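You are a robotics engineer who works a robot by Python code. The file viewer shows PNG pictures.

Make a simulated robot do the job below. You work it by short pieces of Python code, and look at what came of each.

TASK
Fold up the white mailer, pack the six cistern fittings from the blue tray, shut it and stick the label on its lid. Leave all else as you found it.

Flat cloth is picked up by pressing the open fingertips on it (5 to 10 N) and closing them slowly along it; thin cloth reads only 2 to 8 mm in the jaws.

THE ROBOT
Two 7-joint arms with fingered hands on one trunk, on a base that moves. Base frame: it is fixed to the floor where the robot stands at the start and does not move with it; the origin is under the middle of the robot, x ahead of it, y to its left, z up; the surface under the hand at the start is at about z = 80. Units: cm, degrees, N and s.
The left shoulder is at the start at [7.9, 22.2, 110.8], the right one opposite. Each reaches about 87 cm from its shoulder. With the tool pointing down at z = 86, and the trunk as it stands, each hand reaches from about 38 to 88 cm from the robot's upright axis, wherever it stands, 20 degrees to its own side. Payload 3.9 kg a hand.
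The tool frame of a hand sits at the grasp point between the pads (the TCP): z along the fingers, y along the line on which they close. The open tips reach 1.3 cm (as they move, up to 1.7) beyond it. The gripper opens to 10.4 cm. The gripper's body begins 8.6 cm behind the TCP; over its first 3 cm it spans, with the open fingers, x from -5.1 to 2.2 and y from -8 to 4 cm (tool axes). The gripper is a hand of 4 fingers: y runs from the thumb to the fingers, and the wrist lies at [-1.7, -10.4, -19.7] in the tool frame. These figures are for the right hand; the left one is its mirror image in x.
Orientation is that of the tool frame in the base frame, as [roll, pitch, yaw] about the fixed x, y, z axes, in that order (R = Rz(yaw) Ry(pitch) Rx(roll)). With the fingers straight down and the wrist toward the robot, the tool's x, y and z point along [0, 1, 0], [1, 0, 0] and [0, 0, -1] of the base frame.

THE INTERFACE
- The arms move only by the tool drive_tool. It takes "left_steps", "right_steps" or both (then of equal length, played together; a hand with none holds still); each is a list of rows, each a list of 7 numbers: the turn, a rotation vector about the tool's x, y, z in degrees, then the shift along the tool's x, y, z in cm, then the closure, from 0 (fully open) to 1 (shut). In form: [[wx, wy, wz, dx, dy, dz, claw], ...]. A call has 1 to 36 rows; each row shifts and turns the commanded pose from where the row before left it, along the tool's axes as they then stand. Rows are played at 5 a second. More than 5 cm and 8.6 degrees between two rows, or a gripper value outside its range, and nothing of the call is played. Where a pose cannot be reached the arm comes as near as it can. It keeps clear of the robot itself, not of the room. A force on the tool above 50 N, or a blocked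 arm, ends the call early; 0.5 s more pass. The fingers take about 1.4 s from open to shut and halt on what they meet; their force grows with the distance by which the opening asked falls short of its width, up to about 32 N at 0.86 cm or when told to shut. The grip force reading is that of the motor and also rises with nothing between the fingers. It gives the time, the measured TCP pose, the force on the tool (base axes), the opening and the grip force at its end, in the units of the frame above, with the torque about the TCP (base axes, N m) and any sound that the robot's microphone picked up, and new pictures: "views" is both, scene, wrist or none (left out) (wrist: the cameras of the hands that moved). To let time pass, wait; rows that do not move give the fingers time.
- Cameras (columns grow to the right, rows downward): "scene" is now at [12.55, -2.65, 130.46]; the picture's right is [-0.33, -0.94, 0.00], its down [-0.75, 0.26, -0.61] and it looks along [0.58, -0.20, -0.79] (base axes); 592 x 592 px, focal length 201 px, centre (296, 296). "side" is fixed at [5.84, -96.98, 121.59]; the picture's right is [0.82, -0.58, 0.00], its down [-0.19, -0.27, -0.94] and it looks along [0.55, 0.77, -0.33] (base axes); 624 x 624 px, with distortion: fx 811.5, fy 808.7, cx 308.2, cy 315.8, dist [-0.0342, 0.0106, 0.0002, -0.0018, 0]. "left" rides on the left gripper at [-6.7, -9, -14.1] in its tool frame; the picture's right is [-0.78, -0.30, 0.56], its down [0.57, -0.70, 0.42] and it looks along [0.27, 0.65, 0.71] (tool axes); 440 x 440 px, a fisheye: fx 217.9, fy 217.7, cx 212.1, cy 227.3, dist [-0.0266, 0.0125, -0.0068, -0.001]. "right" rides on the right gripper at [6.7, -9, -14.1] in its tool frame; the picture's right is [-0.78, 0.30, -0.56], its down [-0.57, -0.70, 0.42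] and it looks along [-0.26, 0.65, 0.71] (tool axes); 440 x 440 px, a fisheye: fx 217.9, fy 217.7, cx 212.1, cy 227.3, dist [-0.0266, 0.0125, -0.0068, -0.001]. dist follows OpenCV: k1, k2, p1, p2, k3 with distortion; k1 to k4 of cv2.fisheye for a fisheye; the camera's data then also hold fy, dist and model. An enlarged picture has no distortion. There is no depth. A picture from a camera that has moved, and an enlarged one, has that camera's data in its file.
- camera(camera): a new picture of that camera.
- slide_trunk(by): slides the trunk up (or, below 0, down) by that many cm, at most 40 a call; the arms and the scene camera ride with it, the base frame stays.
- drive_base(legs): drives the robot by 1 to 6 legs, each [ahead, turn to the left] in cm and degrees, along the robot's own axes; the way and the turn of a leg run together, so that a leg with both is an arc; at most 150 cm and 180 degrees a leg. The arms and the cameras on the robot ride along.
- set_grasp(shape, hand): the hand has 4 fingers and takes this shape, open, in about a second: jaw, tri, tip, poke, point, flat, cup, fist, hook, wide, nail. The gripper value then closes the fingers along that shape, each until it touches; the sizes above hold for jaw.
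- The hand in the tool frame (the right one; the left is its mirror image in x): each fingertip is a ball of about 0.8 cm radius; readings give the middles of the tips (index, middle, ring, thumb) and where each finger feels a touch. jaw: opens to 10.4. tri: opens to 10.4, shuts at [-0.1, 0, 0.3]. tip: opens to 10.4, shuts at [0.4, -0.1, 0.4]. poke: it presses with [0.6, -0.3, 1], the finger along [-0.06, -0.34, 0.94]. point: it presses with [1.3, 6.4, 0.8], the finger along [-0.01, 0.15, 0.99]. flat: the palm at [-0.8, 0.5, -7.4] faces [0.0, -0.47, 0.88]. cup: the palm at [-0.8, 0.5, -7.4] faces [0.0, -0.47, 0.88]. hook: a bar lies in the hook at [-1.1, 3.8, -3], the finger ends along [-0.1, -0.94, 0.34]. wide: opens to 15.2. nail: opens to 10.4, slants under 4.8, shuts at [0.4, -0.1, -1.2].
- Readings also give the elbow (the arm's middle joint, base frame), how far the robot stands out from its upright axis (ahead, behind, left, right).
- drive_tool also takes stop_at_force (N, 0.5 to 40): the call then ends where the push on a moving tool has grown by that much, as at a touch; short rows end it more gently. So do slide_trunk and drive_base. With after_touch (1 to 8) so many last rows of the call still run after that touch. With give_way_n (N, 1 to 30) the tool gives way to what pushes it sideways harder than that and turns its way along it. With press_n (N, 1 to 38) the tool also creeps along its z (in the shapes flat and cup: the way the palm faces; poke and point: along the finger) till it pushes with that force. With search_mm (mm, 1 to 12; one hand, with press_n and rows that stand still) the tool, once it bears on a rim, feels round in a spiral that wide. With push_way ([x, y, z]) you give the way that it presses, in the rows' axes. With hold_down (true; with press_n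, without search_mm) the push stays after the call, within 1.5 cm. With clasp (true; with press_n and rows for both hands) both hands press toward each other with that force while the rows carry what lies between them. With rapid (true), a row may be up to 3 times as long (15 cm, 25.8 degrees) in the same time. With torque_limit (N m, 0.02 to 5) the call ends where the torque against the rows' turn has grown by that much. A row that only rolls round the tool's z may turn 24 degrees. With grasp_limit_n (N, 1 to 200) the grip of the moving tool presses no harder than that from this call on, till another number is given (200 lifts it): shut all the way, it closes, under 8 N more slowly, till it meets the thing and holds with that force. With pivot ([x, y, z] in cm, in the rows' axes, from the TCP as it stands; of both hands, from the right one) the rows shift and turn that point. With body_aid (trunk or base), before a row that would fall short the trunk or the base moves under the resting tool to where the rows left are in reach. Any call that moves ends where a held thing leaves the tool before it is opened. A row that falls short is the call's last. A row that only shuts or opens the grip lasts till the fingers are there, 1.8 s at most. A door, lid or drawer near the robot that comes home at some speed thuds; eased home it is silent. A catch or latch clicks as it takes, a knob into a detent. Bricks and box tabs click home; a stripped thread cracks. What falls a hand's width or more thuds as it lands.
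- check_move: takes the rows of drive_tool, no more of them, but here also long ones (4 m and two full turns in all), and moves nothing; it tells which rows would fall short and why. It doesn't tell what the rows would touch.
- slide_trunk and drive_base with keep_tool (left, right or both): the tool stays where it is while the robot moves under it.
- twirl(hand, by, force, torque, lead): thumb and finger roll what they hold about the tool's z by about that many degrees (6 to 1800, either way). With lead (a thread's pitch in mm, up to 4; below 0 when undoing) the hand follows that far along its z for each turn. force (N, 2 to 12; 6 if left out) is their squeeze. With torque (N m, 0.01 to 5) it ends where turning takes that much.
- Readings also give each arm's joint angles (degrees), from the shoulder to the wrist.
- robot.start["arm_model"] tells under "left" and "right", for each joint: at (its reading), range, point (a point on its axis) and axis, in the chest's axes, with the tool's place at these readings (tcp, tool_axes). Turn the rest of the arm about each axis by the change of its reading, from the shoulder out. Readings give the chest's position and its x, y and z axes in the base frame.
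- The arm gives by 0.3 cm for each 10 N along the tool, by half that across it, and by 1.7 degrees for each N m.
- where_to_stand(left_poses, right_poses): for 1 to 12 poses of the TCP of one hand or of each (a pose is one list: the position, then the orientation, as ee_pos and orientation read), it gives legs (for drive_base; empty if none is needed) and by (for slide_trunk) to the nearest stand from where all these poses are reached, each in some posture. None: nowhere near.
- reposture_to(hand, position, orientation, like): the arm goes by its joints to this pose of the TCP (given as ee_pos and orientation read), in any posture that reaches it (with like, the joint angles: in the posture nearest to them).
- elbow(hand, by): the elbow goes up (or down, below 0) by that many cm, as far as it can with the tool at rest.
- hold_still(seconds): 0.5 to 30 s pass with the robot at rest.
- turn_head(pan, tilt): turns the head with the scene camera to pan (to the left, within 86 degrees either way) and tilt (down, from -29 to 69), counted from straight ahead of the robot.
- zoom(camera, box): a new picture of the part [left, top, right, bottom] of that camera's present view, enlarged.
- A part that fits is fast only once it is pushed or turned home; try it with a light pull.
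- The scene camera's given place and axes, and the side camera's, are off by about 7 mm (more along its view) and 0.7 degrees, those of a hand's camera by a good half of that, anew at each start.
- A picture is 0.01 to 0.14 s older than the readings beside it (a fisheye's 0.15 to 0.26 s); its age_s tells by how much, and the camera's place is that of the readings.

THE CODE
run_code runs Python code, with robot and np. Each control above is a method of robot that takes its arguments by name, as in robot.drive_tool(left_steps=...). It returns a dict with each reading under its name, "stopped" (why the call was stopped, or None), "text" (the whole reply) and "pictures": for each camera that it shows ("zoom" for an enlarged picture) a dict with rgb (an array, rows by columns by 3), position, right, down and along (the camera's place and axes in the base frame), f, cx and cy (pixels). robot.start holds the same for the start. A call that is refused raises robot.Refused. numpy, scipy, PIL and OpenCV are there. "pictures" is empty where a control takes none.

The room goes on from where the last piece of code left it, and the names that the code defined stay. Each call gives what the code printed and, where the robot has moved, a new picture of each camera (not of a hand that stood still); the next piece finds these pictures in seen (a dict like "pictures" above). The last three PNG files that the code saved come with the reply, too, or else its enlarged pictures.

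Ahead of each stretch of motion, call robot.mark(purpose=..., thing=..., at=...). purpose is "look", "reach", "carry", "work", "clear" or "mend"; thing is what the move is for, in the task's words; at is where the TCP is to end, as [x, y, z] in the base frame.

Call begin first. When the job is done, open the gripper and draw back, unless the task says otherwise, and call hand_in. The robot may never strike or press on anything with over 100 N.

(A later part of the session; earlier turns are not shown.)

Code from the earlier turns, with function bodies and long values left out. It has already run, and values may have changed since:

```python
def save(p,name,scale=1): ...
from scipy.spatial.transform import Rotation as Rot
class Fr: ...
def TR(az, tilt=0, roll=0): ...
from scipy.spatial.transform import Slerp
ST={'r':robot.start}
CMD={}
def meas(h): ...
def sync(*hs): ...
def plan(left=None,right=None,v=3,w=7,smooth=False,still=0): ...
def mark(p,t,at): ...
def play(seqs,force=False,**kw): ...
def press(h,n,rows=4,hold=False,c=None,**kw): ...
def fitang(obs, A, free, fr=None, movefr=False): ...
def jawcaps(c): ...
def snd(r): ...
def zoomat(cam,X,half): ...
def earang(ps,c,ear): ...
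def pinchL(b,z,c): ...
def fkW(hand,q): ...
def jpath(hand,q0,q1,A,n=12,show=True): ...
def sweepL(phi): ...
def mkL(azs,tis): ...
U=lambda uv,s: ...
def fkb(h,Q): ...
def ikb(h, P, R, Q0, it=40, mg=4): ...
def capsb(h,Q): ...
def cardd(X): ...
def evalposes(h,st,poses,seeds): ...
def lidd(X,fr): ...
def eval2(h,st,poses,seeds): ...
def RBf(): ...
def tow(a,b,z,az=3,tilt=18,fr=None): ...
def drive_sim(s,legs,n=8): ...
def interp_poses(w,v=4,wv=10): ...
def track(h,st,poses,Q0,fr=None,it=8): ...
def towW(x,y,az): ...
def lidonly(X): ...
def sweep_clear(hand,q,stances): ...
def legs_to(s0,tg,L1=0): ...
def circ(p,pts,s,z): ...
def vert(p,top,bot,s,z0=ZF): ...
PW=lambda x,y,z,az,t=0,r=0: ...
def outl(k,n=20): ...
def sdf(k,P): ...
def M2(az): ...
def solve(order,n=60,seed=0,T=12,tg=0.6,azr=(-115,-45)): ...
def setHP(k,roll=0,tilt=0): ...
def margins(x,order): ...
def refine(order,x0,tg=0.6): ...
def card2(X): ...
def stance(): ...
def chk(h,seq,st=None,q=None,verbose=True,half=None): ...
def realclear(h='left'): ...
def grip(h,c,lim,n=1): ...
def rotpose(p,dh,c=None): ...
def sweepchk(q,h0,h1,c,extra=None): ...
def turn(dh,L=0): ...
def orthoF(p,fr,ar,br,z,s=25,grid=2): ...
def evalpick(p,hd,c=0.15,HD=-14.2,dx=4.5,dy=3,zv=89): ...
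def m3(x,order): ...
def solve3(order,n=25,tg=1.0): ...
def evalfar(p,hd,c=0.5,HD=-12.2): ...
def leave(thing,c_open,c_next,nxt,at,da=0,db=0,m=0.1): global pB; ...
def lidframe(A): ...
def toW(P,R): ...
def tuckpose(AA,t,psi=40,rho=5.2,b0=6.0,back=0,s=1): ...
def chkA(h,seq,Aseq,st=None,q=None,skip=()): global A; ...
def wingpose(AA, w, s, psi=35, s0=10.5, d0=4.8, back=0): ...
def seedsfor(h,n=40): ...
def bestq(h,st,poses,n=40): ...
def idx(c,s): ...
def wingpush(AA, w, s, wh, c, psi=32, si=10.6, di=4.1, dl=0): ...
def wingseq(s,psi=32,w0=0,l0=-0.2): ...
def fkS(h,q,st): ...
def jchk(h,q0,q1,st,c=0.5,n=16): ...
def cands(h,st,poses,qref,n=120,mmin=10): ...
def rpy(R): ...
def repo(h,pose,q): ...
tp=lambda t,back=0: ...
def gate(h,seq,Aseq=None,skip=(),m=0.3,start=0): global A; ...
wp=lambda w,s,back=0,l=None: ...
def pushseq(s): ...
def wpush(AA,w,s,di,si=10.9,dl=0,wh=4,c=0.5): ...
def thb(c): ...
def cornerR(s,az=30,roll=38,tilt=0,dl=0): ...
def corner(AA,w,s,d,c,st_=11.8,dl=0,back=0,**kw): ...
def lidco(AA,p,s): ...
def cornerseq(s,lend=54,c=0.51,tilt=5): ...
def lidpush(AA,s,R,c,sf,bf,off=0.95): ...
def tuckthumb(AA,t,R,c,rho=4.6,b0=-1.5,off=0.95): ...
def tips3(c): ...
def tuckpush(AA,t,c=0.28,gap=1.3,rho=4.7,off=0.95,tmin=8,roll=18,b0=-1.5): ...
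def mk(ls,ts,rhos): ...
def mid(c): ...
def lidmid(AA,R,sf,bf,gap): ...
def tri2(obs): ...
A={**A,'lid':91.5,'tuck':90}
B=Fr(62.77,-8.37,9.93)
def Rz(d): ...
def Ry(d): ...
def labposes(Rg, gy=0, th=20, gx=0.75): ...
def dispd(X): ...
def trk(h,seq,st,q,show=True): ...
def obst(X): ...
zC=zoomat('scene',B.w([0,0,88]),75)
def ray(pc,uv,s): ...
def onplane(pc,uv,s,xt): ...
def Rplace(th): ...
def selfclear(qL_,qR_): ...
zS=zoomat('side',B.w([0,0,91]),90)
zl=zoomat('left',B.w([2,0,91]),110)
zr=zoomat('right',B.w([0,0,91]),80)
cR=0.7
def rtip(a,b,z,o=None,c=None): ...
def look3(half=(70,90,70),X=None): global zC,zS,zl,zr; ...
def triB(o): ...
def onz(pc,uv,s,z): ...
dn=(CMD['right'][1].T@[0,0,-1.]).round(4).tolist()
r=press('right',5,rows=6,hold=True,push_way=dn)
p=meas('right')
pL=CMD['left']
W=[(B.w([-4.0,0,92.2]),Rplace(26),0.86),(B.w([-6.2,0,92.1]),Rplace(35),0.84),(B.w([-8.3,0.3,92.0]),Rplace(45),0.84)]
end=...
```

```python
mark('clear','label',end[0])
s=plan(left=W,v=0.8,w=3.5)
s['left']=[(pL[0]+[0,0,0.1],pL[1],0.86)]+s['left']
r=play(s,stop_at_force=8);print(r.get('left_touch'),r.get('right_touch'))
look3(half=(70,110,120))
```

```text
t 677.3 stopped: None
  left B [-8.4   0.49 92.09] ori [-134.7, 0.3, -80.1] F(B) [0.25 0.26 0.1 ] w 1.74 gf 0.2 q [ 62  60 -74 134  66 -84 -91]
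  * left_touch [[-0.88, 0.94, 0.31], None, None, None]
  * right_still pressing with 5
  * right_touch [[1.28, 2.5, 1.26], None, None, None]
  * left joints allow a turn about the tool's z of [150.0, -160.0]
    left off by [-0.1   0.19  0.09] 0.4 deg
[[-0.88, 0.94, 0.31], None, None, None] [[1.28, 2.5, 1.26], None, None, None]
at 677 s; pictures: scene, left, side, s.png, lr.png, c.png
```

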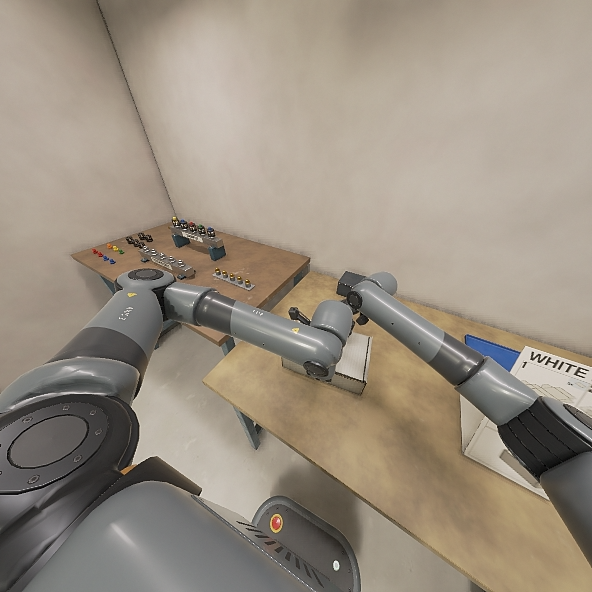

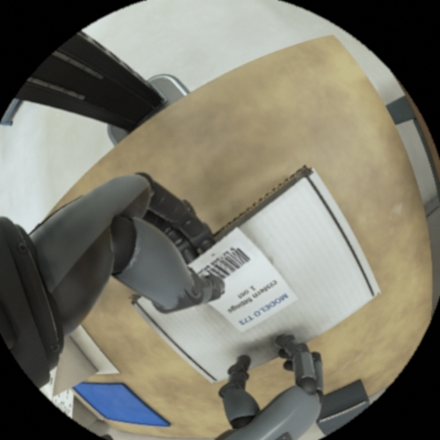

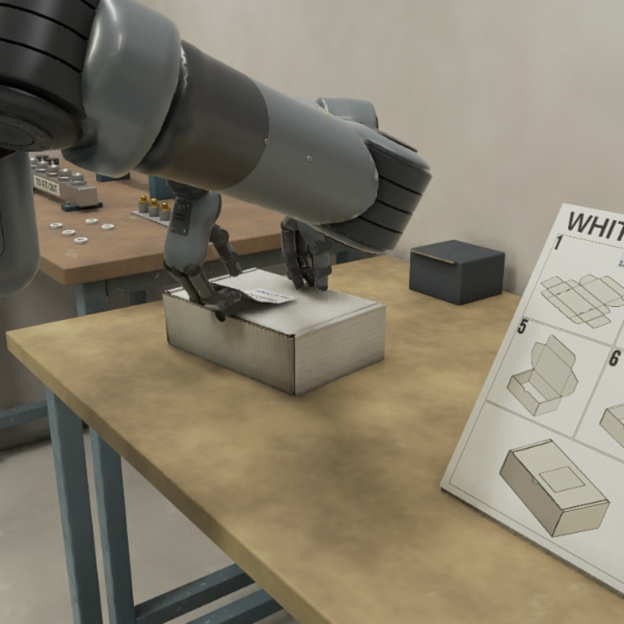

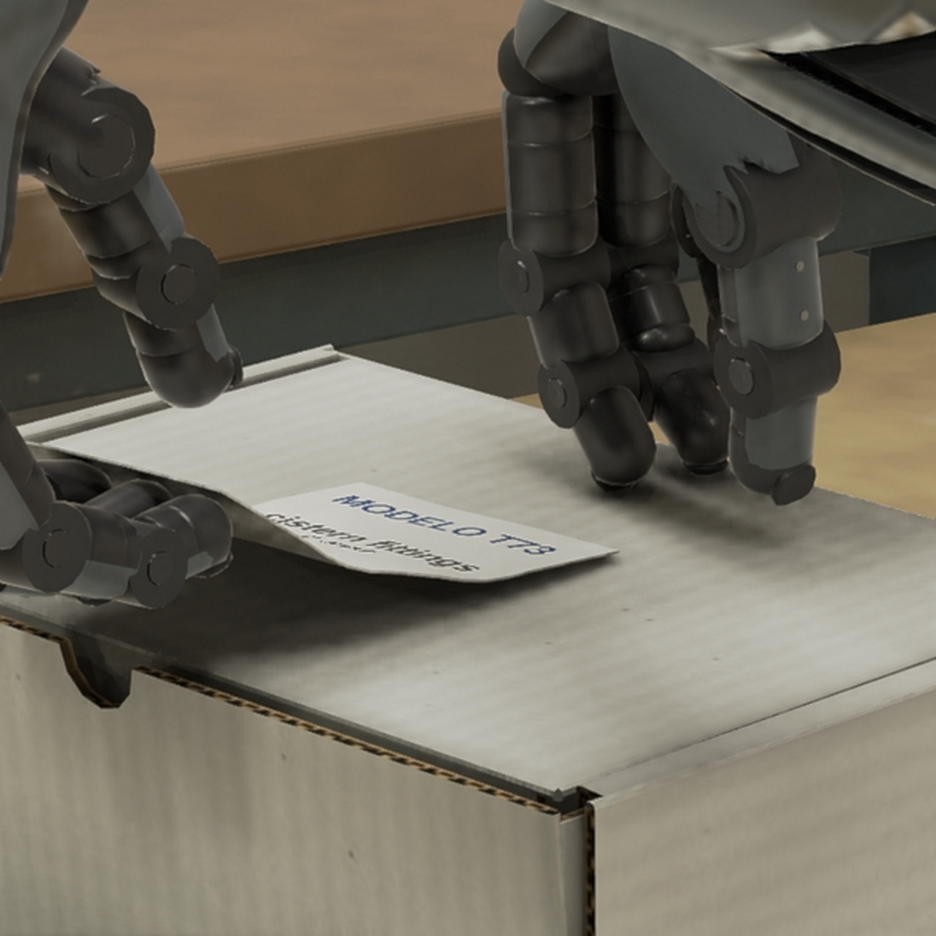

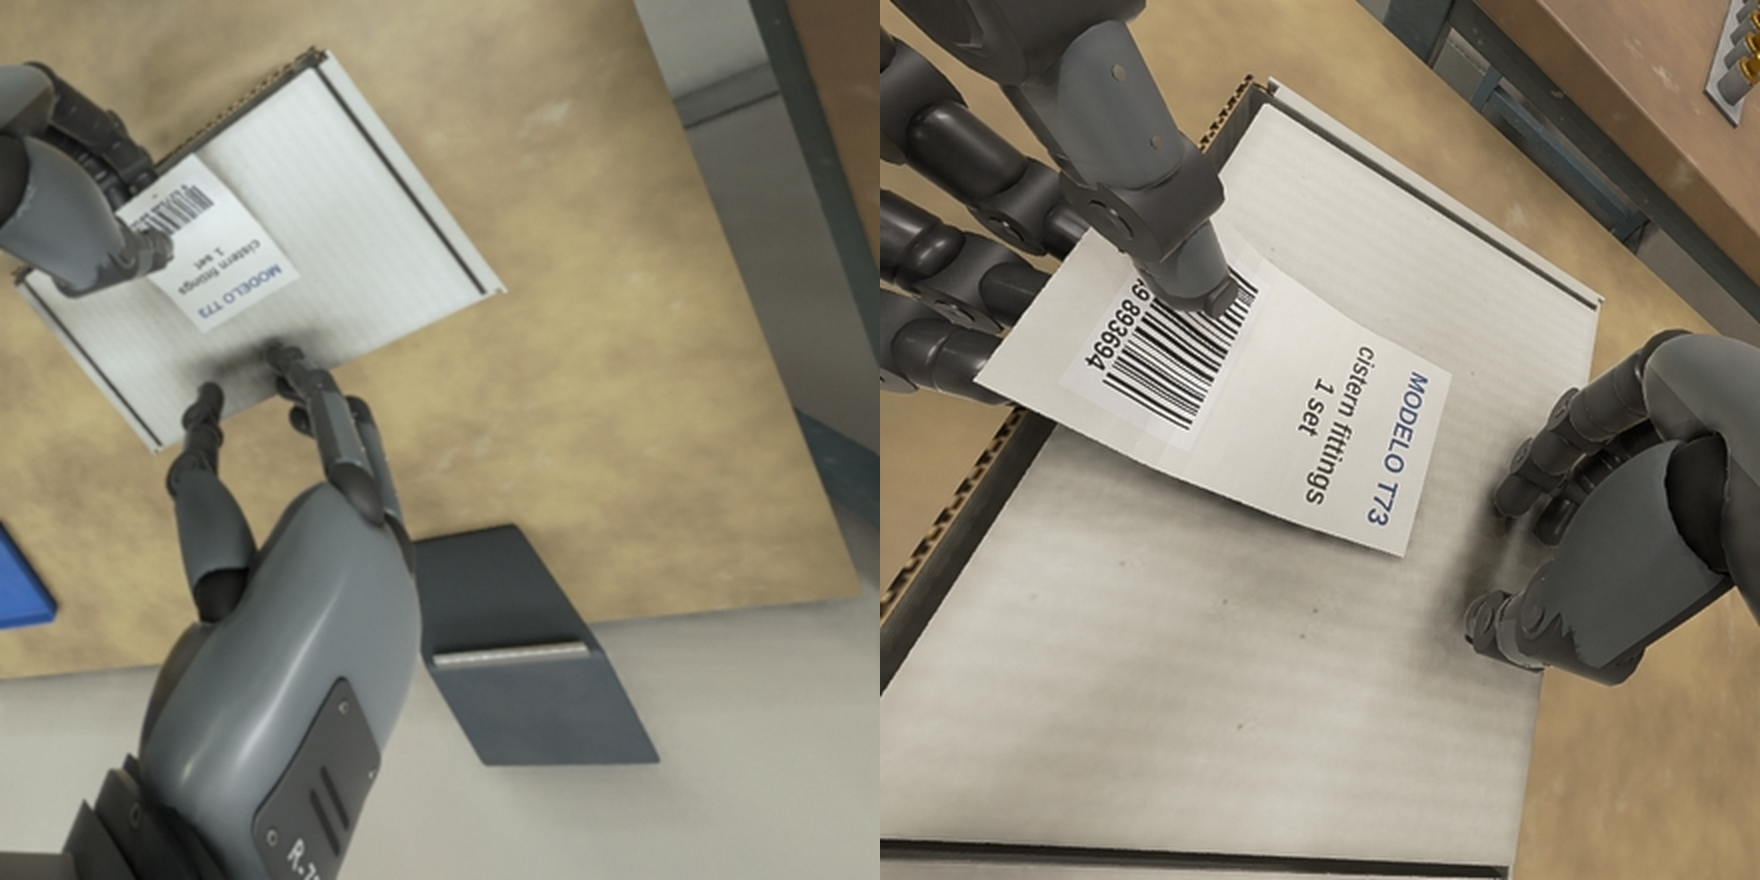

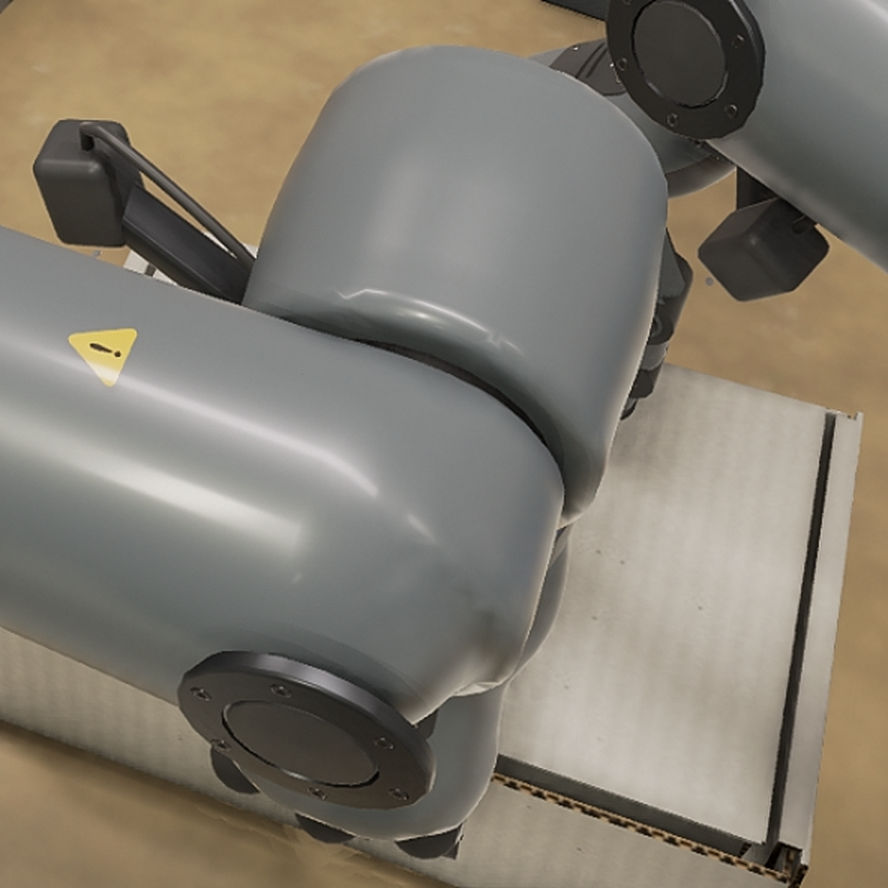

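```python
p=meas('left');tl=lambda Xb:((B.w(Xb)-p[0])@p[1]).round(2)
for k,o in{'FR':[(zS,(619,551),1.5),(zl,(202,333),2),(zr,(524,556),2)],'FL':[(zS,(360,482),1.5),(zl,(301,277),2),(zr,(571,371),2)],
           'NR':[(zS,(218,492),1.5),(zr,(94,380),2)],'NL':[(zl,(192,154),2),(zS,(20,440),1.5)]}.items():
    X,e=triB(o);print(k,X,e,'tool',tl(X))
print(ST['r']['left_fingertips'])
obs=[(zS,'F',1,(572,817),1.5),(zS,'F',4,(62,641),1.5),(zS,'F',2,(133,668),1.5),(zl,'K',2,(497,293),2),(zl,'K',1,(160,452),2),(zl,'F',5,(312,50),2),(zr,'F',5,(372,76),2),(zr,'K',2,(720,300),2),(zC,'K',1,(855,413),1.5),(zC,'F',1,(800,872),1.5)]
x=fitang(obs,A,[],movefr=True);print(B.l(np.array([x[0],x[1],0])))
zS2=zoomat('side',B.w([-6,0,90]),45);save(zS2,'s.png',1.5)
zr2=zoomat('right',B.w([-7,0,91]),50);save(zr2,'r.png',2)
zl2=zoomat('left',B.w([-7,0,91]),55);save(zl2,'l.png',2)
```

```text
FR [ 1.02 -3.18 88.3 ] 0.09 tool [ 3.68 -3.95  9.35]
FL [ 0.83  4.4  88.23] 0.09 tool [-3.9  -3.73  9.29]
NR [-9.4  -3.25 91.83] 0.02 tool [ 3.74  0.87 -0.54]
NL [-9.21  3.81 91.19] 0.55 tool [-3.32  1.22  0.07]
[[-0.81, 1.59, 0.38], [1.1, 1.47, 0.41], [3.12, 1.61, 0.07], [-0.05, -1.74, 0.26]]
{} [61.85 -8.49 10.99] res 0.21
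[-0.93  0.04  0.  ]
at 677 s; pictures: s.png, r.png, l.png
```

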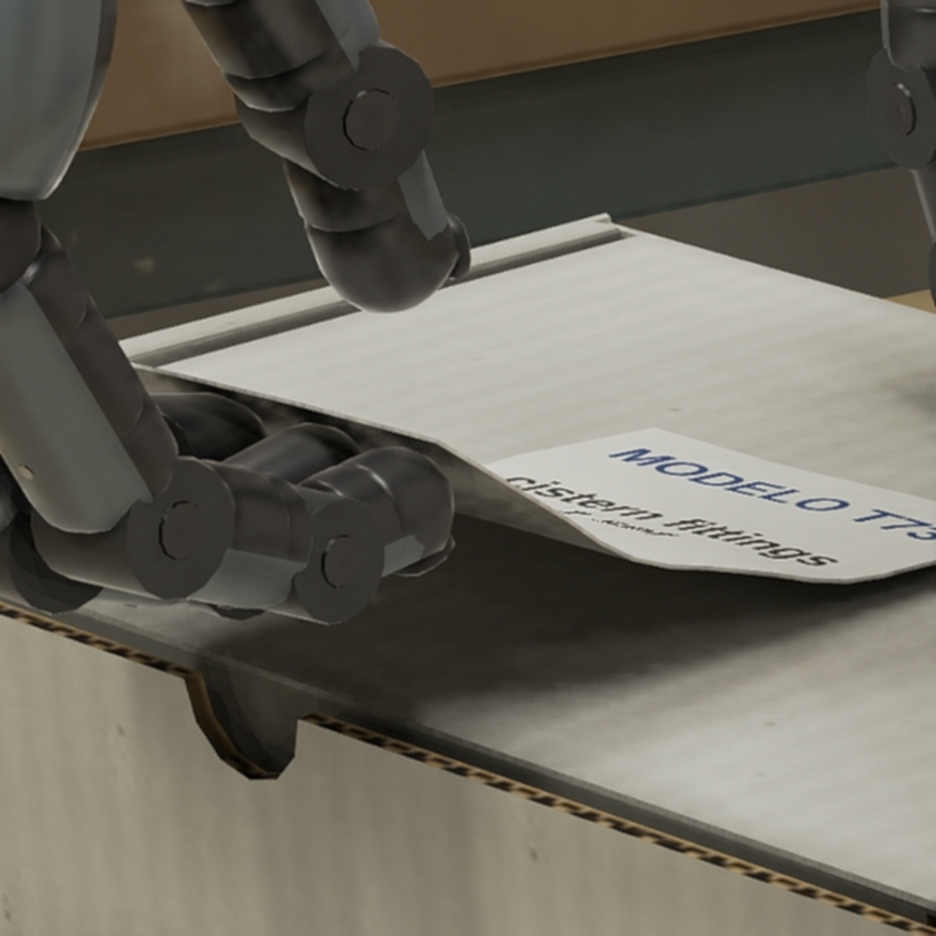

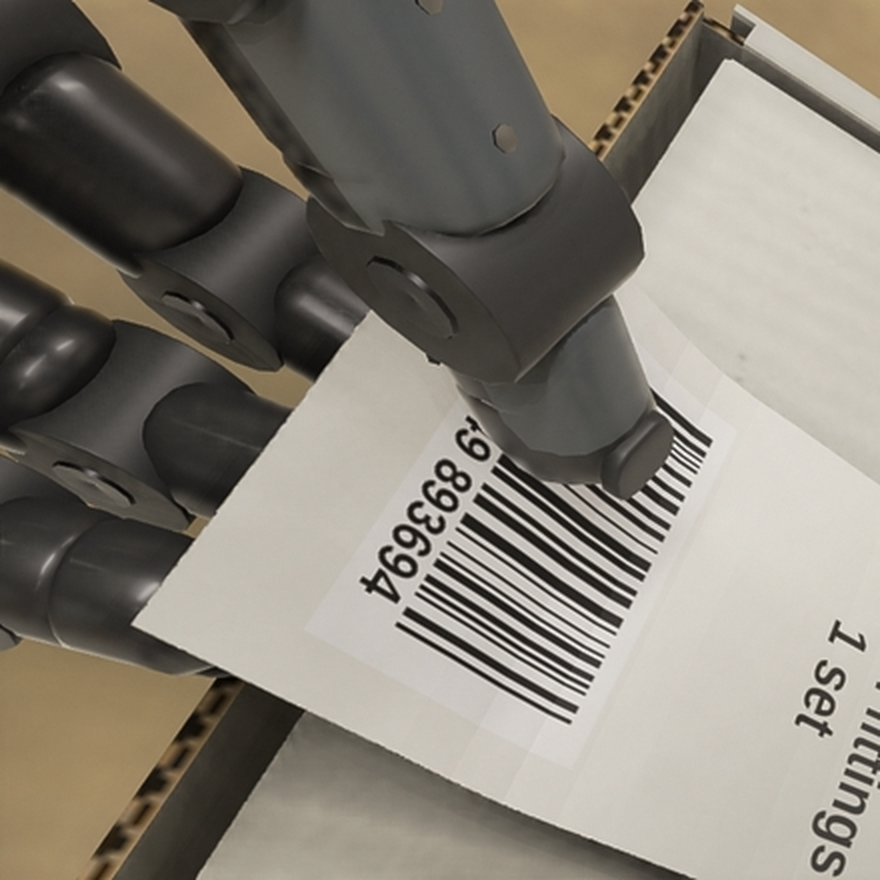

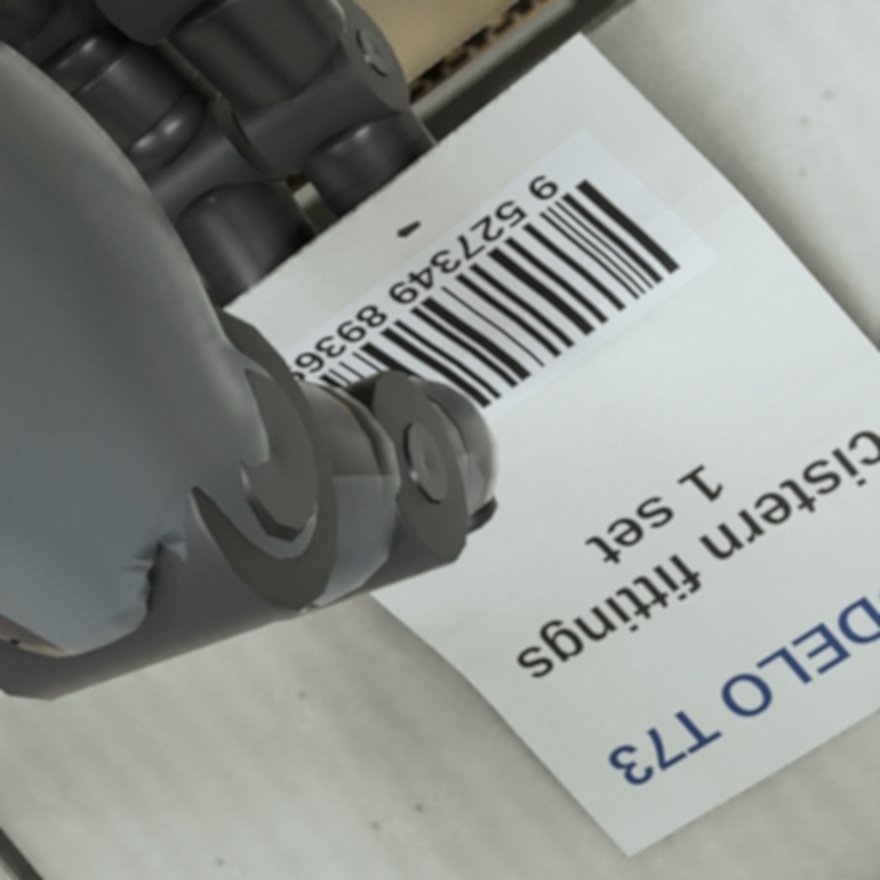

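```python
B=Fr(61.85,-8.49,10.99)
def handpts(h,p):
    sx=np.array([1 if h=='right' else -1,1,1]);Hc=jawcaps(p[2])
    return np.vstack([p[0]+(np.linspace(a,b,4)*sx)@p[1].T for a,b,_ in Hc]),np.repeat([c[2] for c in Hc],4)
def fullclear(pl_,ql_,pr_,qr_):
    st=stance();Rc=Rz(st[2]);ch=np.array([st[0],st[1],st[3]]);S_=[]
    for h,p_,q_ in(('left',pl_,ql_),('right',pr_,qr_)):
        X,rd=capsb(h,np.array(q_,float)[None]);X=X[0][:-3]@Rc.T+ch;Y,ry=handpts(h,p_);S_.append((np.vstack([X,Y]),np.concatenate([rd[:-3],ry])))
    D=np.linalg.norm(S_[0][0][:,None]-S_[1][0][None],axis=2)-S_[0][1][:,None]-S_[1][1][None];i,j=np.unravel_index(D.argmin(),D.shape)
    return round(float(D.min()),1),int(i),int(j)
cLh=0.84
Lw=[(B.w([-6.0,0.2,94.5]),Rplace(29),cLh),(B.w([-3.3,0,95.0]),Rplace(23),cLh),(B.w([-3.2,0,93.3]),Rplace(30),cLh),(B.w([-3.25,0,91.05]),Rplace(45),cLh)]
print('now',B.l(CMD['left'][0]),B.l(meas('right')[0]))
qL_,oL=trk('left',plan(left=Lw,v=1.2,w=5)['left'],stance(),np.array(ST['r']['left_joint angles']))
for o_ in[(75,-10,4),(85,-10,4),(85,0,4),(95,-5,4),(65,-5,4)]:
  for a0 in(0.6,1.2):
    res=[]
    for b0 in(-3,0,3):
        pe=rtip(a0,b0,89.05,o_);q,_=trk('right',[pe],stance(),np.array(ST['r']['right_joint angles']),show=False);res.append(fullclear(Lw[-1],qL_,pe,q))
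    print(o_,a0,res,B.l(pe[0]+np.vstack([tips3(cR),thb(cR)])@pe[1].T).round(1).tolist())
print('earlier',fullclear(CMD['left'][:2]+(0.84,),ST['r']['left_joint angles'],meas('right')+(0.7,),ST['r']['right_joint angles']))
```

```text
now [-7.37  0.4  92.  ] [ 5.58 -2.3  89.95]
   err 0.0 mg 5 q [ 64.  56. -74. 125.  67. -82. -94.] elbow [ 34.  18. 116.] {'F': (1.1, 'hand', 12, 9), 'lid': (0.6, 'hand', 30, 9)}
(75, -10, 4) 0.6 [(0.5, 23, 20), (-1.8, 23, 20), (-3.4, 23, 20)] [[0.6, 3.0, 89.0], [2.5, 2.5, 88.9], [4.5, 2.0, 89.1], [0.2, -1.7, 89.9]]
(75, -10, 4) 1.2 [(0.8, 23, 20), (-1.3, 23, 20), (-2.9, 23, 20)] [[1.2, 3.0, 89.0], [3.1, 2.5, 88.9], [5.1, 2.0, 89.1], [0.8, -1.7, 89.9]]
(85, -10, 4) 0.6 [(0.6, 54, 35), (-0.6, 23, 20), (-1.9, 23, 18)] [[0.6, 3.0, 89.0], [2.6, 2.9, 88.9], [4.6, 2.7, 89.1], [1.1, -1.7, 89.9]]
(85, -10, 4) 1.2 [(1.2, 54, 35), (-0.1, 23, 20), (-1.5, 23, 18)] [[1.2, 3.0, 89.0], [3.2, 2.9, 88.9], [5.2, 2.7, 89.1], [1.7, -1.7, 89.9]]
(85, 0, 4) 0.6 [(0.7, 54, 34), (1.0, 54, 34), (-0.2, 23, 20)] [[0.6, 3.0, 89.0], [2.6, 2.9, 88.9], [4.6, 2.7, 89.1], [1.1, -1.8, 89.1]]
(85, 0, 4) 1.2 [(1.2, 54, 34), (1.5, 54, 34), (0.3, 23, 20)] [[1.2, 3.0, 89.0], [3.2, 2.9, 88.9], [5.2, 2.7, 89.1], [1.7, -1.8, 89.1]]
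(95, -5, 4) 0.6 [(0.3, 54, 35), (0.9, 54, 34), (0.3, 23, 18)] [[0.6, 3.0, 89.0], [2.6, 3.2, 88.9], [4.6, 3.4, 89.1], [1.9, -1.6, 89.5]]
(95, -5, 4) 1.2 [(0.9, 54, 34), (1.4, 54, 34), (0.8, 23, 18)] [[1.2, 3.0, 89.0], [3.2, 3.2, 88.9], [5.2, 3.4, 89.1], [2.5, -1.6, 89.5]]
(65, -5, 4) 0.6 [(1.2, 23, 20), (-1.4, 23, 20), (-3.9, 23, 20)] [[0.6, 3.0, 89.0], [2.4, 2.2, 88.9], [4.3, 1.3, 89.1], [-0.6, -1.6, 89.5]]
(65, -5, 4) 1.2 [(1.3, 23, 20), (-1.3, 23, 20), (-3.6, 23, 20)] [[1.2, 3.0, 89.0], [3.0, 2.2, 88.9], [4.9, 1.3, 89.1], [0.0, -1.6, 89.5]]
earlier (3.8, 23, 20)
at 677 s; pictures: none, as the robot has not moved
```

```python
print([round(float(x[2]),2) for x in s['left']],[B.l(x[0]).round(1)[0] for x in s['left']])
Lw=[(B.w([-6.2,0.2,94.3]),Rplace(29),cLh),(B.w([-3.6,0,94.8]),Rplace(23),cLh),(B.w([-3.4,0,93.3]),Rplace(26),cLh),(B.w([-3.75,0,91.65]),Rplace(30),cLh)]
qL_,oL=trk('left',plan(left=Lw,v=1.2,w=5)['left'],stance(),np.array(ST['r']['left_joint angles']))
for o_ in[(85,1,2),(90,1,2),(95,1,2)]:
    pe=rtip(2.8,2.5,89.05,o_);q,_=trk('right',[pe],stance(),np.array(ST['r']['right_joint angles']),show=True)
    print(o_,fullclear(Lw[-1],qL_,pe,q),B.l(pe[0]+np.vstack([tips3(cR),thb(cR)])@pe[1].T).round(2).tolist())
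    for a_,z_,th in[(-4.3,91.3,40),(-5,91.2,45),(-6,91.2,50),(-7.5,91.3,50)]:
        pl_=(B.w([a_,0,z_]),Rplace(th),cLh);ql,_=trk('left',[pl_],stance(),qL_,show=False);print('    ',a_,th,fullclear(pl_,ql,pe,q))
```

```text
[0.86, 0.86, 0.85, 0.85, 0.84, 0.84, 0.84, 0.84] [np.float64(-2.8), np.float64(-3.1), np.float64(-3.9), np.float64(-4.6), np.float64(-5.3), np.float64(-6.0), np.float64(-6.7), np.float64(-7.4)]
   err 0.0 mg 5 q [ 61.  58. -81. 132.  44. -81. -85.] elbow [ 33.  19. 115.] {'F': (0.5, 'hand', 12, 8), 'lid': (0.5, 'hand', 3, 8)}
   err 0.0 mg 42 q [ 60.  19. -53.  75.  81. -66. -34.] elbow [ 47. -46. 108.] {'K': (0.8, 'hand', 9, 0), 'lid': (-0.1, 'hand', 30, 0)}
(85, 1, 2) (4.7, 54, 58) [[2.8, 2.5, 89.05], [4.77, 2.38, 88.96], [6.82, 2.19, 89.29], [3.26, -2.27, 89.05]]
     -4.3 40 (3.8, 23, 20)
     -5 45 (2.9, 23, 20)
     -6 50 (2.2, 23, 20)
     -7.5 50 (3.5, 23, 20)
   err 0.0 mg 41 q [ 62.  18. -53.  71.  85. -68. -41.] elbow [ 47. -45. 109.] {'K': (0.8, 'hand', 9, 0), 'lid': (-0.1, 'hand', 30, 0)}
(90, 1, 2) (4.8, 54, 35) [[2.8, 2.5, 89.05], [4.77, 2.55, 88.96], [6.83, 2.55, 89.29], [3.67, -2.21, 89.05]]
     -4.3 40 (4.7, 23, 18)
     -5 45 (3.9, 23, 18)
     -6 50 (3.2, 23, 20)
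     -7.5 50 (4.4, 23, 18)
   err 0.0 mg 39 q [ 64.  16. -52.  66.  88. -71. -48.] elbow [ 47. -43. 110.] {'K': (0.8, 'hand', 9, 0), 'lid': (-0.1, 'hand', 30, 0)}
(95, 1, 2) (4.7, 54, 35) [[2.8, 2.5, 89.05], [4.76, 2.72, 88.96], [6.81, 2.9, 89.29], [4.08, -2.12, 89.05]]
     -4.3 40 (4.9, 54, 34)
     -5 45 (4.6, 23, 17)
     -6 50 (4.0, 23, 18)
     -7.5 50 (5.1, 23, 17)
at 677 s; pictures: none, as the robot has not moved
```

```python
sync('right');RRt=(90,1,0.5)
pR=CMD['right']
Rw=[(pR[0]+[0,0,3.5],pR[1],cR),rtip(3.6,1.8,95.5),rtip(2.9,2.5,94.0),rtip(2.8,2.5,91.2)]
sL=[];sR=[]
pl0=CMD['left'][:2]+(cLh,);pr0=pR[:2]+(cR,)
LL=[pl0,(pl0[0]+[0,0,0.6],Rplace(41),cLh)]+Lw;RR=[pr0,Rw[0],Rw[1],rtip(3.0,2.4,95.3),Rw[2],Rw[3]]
for i,n_ in enumerate([2,3,3,2,3]):
    for seq_,out in((LL,sL),(RR,sR)):
        a_,b_=seq_[i],seq_[i+1];sl=Slerp([0,1],Rot.from_matrix([a_[1],b_[1]]))
        out+=[(a_[0]+(b_[0]-a_[0])*t,sl(t).as_matrix(),b_[2]) for t in np.linspace(0,1,n_+1)[1:]]
s={'left':sL+sL[-1:],'right':sR+sR[-1:]}
_,oL=trk('left',sL,stance(),np.array(ST['r']['left_joint angles']));_,oR=trk('right',sR,stance(),np.array(ST['r']['right_joint angles']))
fc=[fullclear(a,b,c_,d)[0] for a,b,c_,d in zip(sL,oL,sR,oR)];print(fc);assert min(fc)>2
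mark('mend','label: back to the middle of the lid',Lw[-1][0])
r=play(s,stop_at_force=8);print(r.get('left_touch'),r.get('right_touch'))
look3(half=(70,110,120))
```

```text
err 0.0 mg 5 q [ 61.  58. -81. 132.  44. -81. -85.] elbow [ 33.  19. 115.] {'F': (0.5, 'hand', 12, 12), 'lid': (0.5, 'hand', 3, 12)}
   err 0.0 mg 42 q [ 62.  19. -51.  75.  83. -69. -39.] elbow [ 47. -45. 109.] {'K': (2.1, 'hand', 30, 0), 'lid': (1.9, 'hand', 0, 0)}
[4.2, 5.2, 6.4, 7.5, 6.7, 5.8, 5.0, 4.2, 4.0, 3.8, 3.9, 4.0, 4.2]
t 683.8 stopped: None
  left B [-3.95  0.04 91.65] ori [-120.0, -0.1, -79.0] F(B) [-0.25 -0.26  0.  ] w 1.71 gf 0.1 q [ 60  58 -81 132  44 -81 -85]
  right B [ 3.68 -0.06 91.09] ori [179.4, -0.7, -169.5] F(B) [0.33 0.14 0.8 ] w 2.88 gf 0.1 q [ 62  19 -51  74  83 -69 -39]
  * left_touch [[-0.86, 0.88, 0.28], None, None, None]
  * left joints allow a turn about the tool's z of [140.0, -150.0]
  * right joints allow a turn about the tool's z of [50.0, -30.0]
    left off by [-0.2   0.04  0.  ] 0.1 deg
    right off by [ 0.   -0.23 -0.44] 0.7 deg
[[-0.86, 0.88, 0.28], None, None, None] None
at 684 s; pictures: scene, right, left, side, s.png, lr.png, c.png
```

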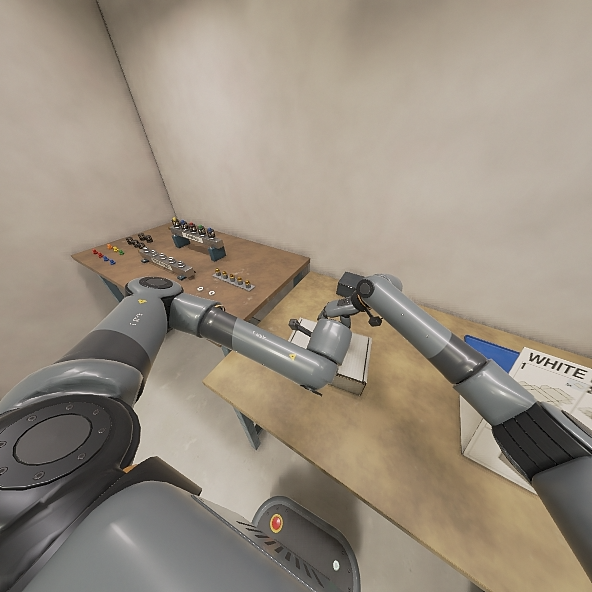

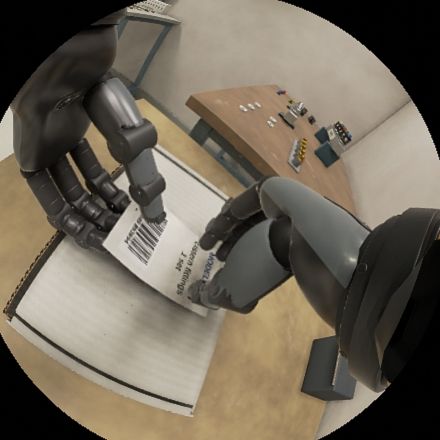

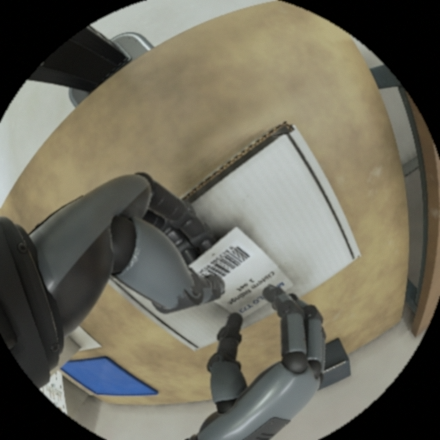

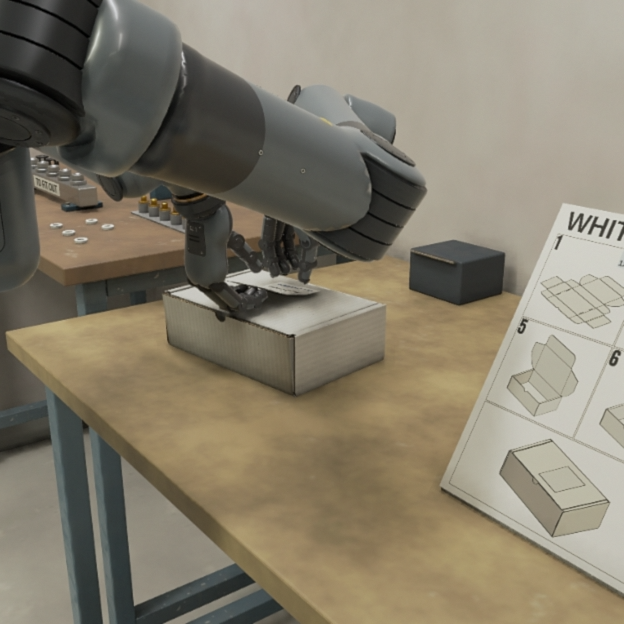

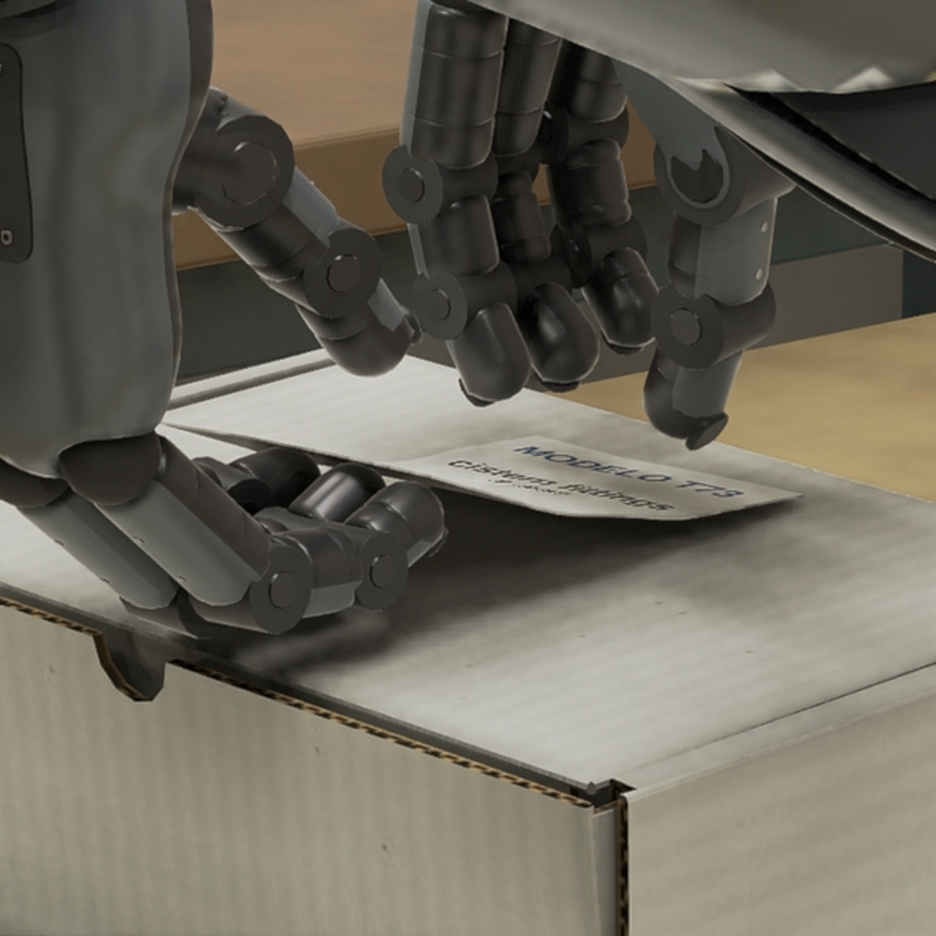

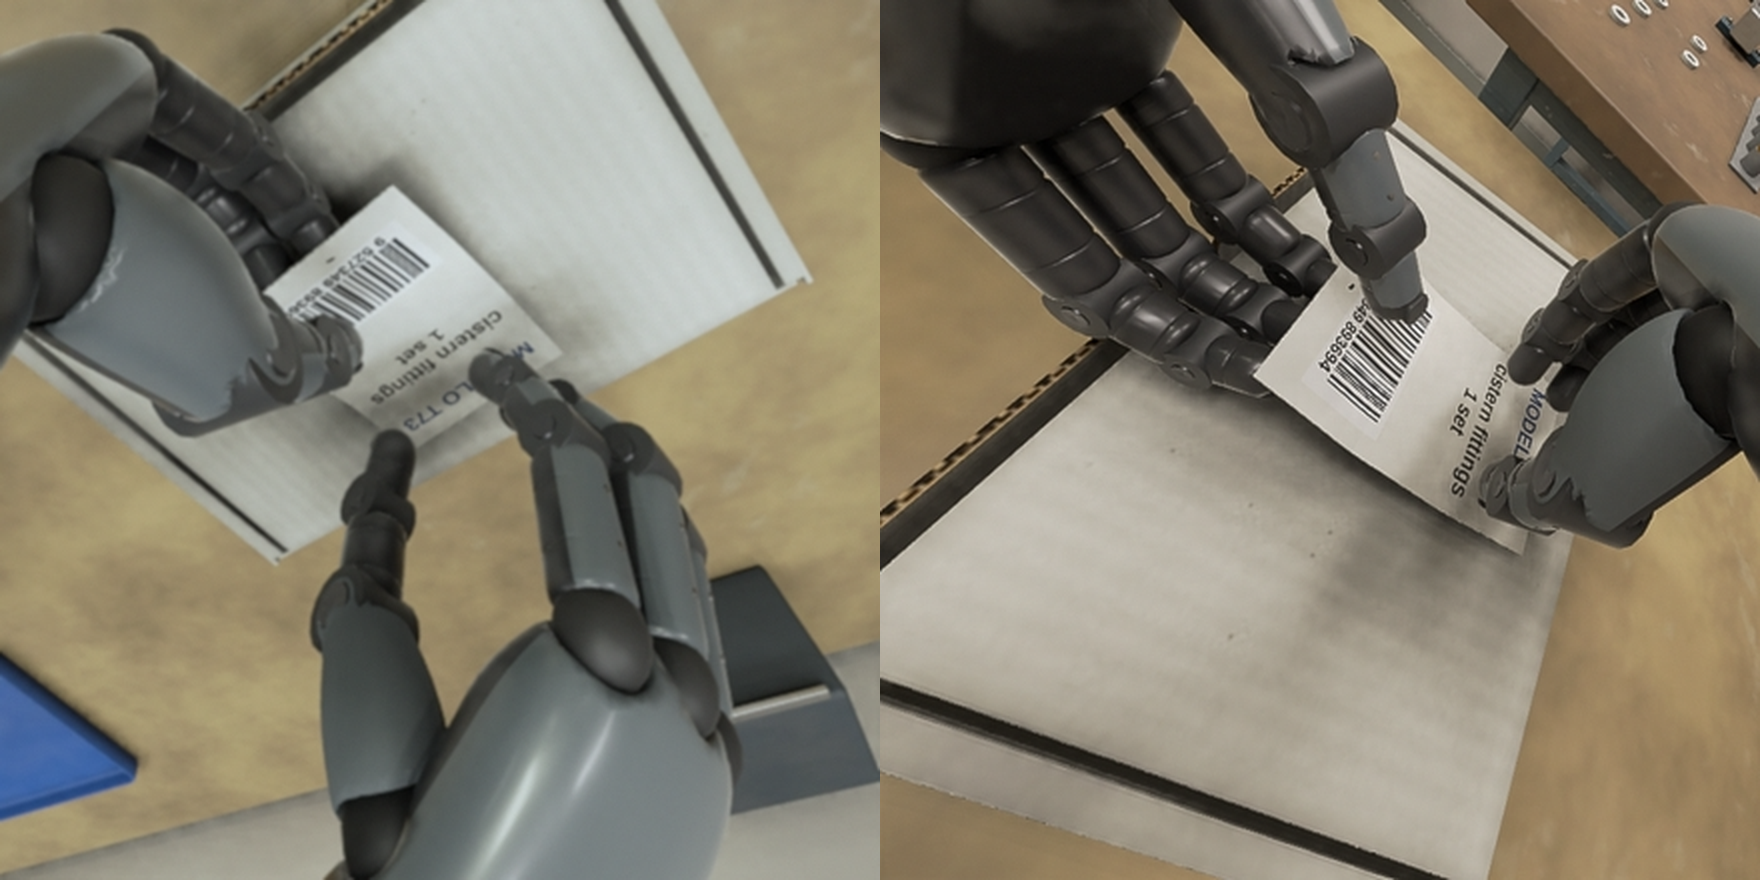

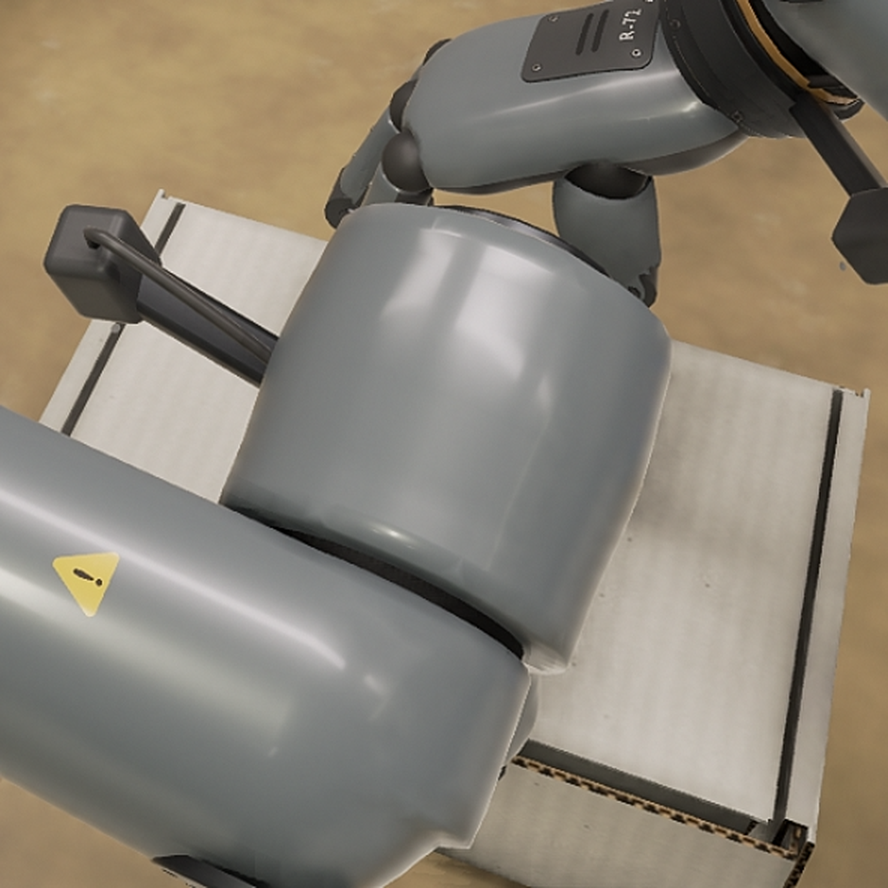

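```python
for k,o in{'FR':[(zS,(803,496),1.5),(zr,(643,555),2)],'FL':[(zS,(540,435),1.5),(zl,(565,355),2)],'NR':[(zS,(415,474),1.5),(zr,(374,376),2)],'NL':[(zl,(392,184),2),(zS,(165,424),1.5)]}.items():
    print(k,triB(o))
obs=[(zS,'F',1,(604,806),1.5),(zS,'F',4,(97,631),1.5),(zS,'F',2,(170,660),1.5),(zl,'K',2,(803,282),2),(zl,'K',1,(281,563),2),(zC,'K',1,(862,391),1.5),(zC,'K',2,(167,194),1.5),(zC,'F',1,(803,853),1.5)]
x=fitang(obs,A,[],movefr=True);print(B.l(np.array([x[0],x[1],0])))
```

```text
FR (array([ 6.47, -3.24, 88.28]), np.float64(0.02))
FL (array([ 6.04,  4.22, 88.12]), np.float64(0.04))
NR (array([-4.55, -3.56, 91.19]), np.float64(0.19))
NL (array([-4.98,  3.77, 90.79]), np.float64(0.14))
{} [61.78 -8.4  11.03] res 0.2
[-0.05  0.1   0.  ]
at 684 s; pictures: none, as the robot has not moved
```

```python
B=Fr(61.8,-8.43,11.0)
pl0=CMD['left'];Lp=(pl0[0]+B.R@np.array([-0.1,0.0,0.0]),Rz(-2.5)@pl0[1],cLh)
s=plan(left=[Lp],right=[rtip(2.9,2.6,89.9)],v=0.5,w=1.3);print(len(s['left']))
mark('work','label: press its far end on the lid',rtip(2.9,2.6,89.05)[0])
r=play(s)
dn=(CMD['right'][1].T@[0,0,-1.]).round(4).tolist()
r=press('right',15,rows=8,hold=True,push_way=dn);snd(r)
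p=meas('right');print(B.l(p[0]+np.array(ST['r']['right_fingertips'])@p[1].T).round(2))
look3(half=(70,110,120))
```

```text
3
t 685.0 stopped: None
  left B [-3.99 -0.01 91.69] ori [-120.3, 0.2, -81.6] F(B) [ 0.16 -0.23 -0.3 ] w 1.7 gf 0.0 q [ 60  59 -81 133  44 -80 -87]
  right B [ 3.82  0.02 89.83] ori [179.4, -0.7, -169.5] F(B) [-0.16 -0.28 -0.2 ] w 2.88 gf 0.0 q [ 61  18 -52  73  82 -68 -40]
  * left_touch [[-0.8, 0.97, 0.2], None, None, None]
  * left joints allow a turn about the tool's z of [140.0, -150.0]
  * right joints allow a turn about the tool's z of [50.0, -30.0]
    left off by [-0.18  0.06  0.04] 0.4 deg
    right off by [ 0.05 -0.24 -0.4 ] 0.7 deg
t 687.2 stopped: None
  right B [ 3.84  0.15 89.31] ori [179.6, -0.5, -169.3] F(B) [ 0.3  -1.08 13.3 ] w 3.07 gf 0.1 q [ 61  17 -52  72  82 -68 -40]
  * left_mean force [0.41, 0.23, -0.32]
  * right_mean force [0.17, -0.98, 11.71]
  * right_still pressing with 15
  * right_touch [None, [-1.63, 2.1, 1.15], None, [0.4, -2.83, 1.25]]
  * right joints allow a turn about the tool's z of [50.0, -30.0]
[[ 2.93  2.41 88.92]
 [ 4.9   2.38 88.9 ]
 [ 6.91  2.41 89.33]
 [ 3.89 -2.38 88.97]]
at 687 s; pictures: scene, right, left, side, s.png, lr.png, c.png
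```

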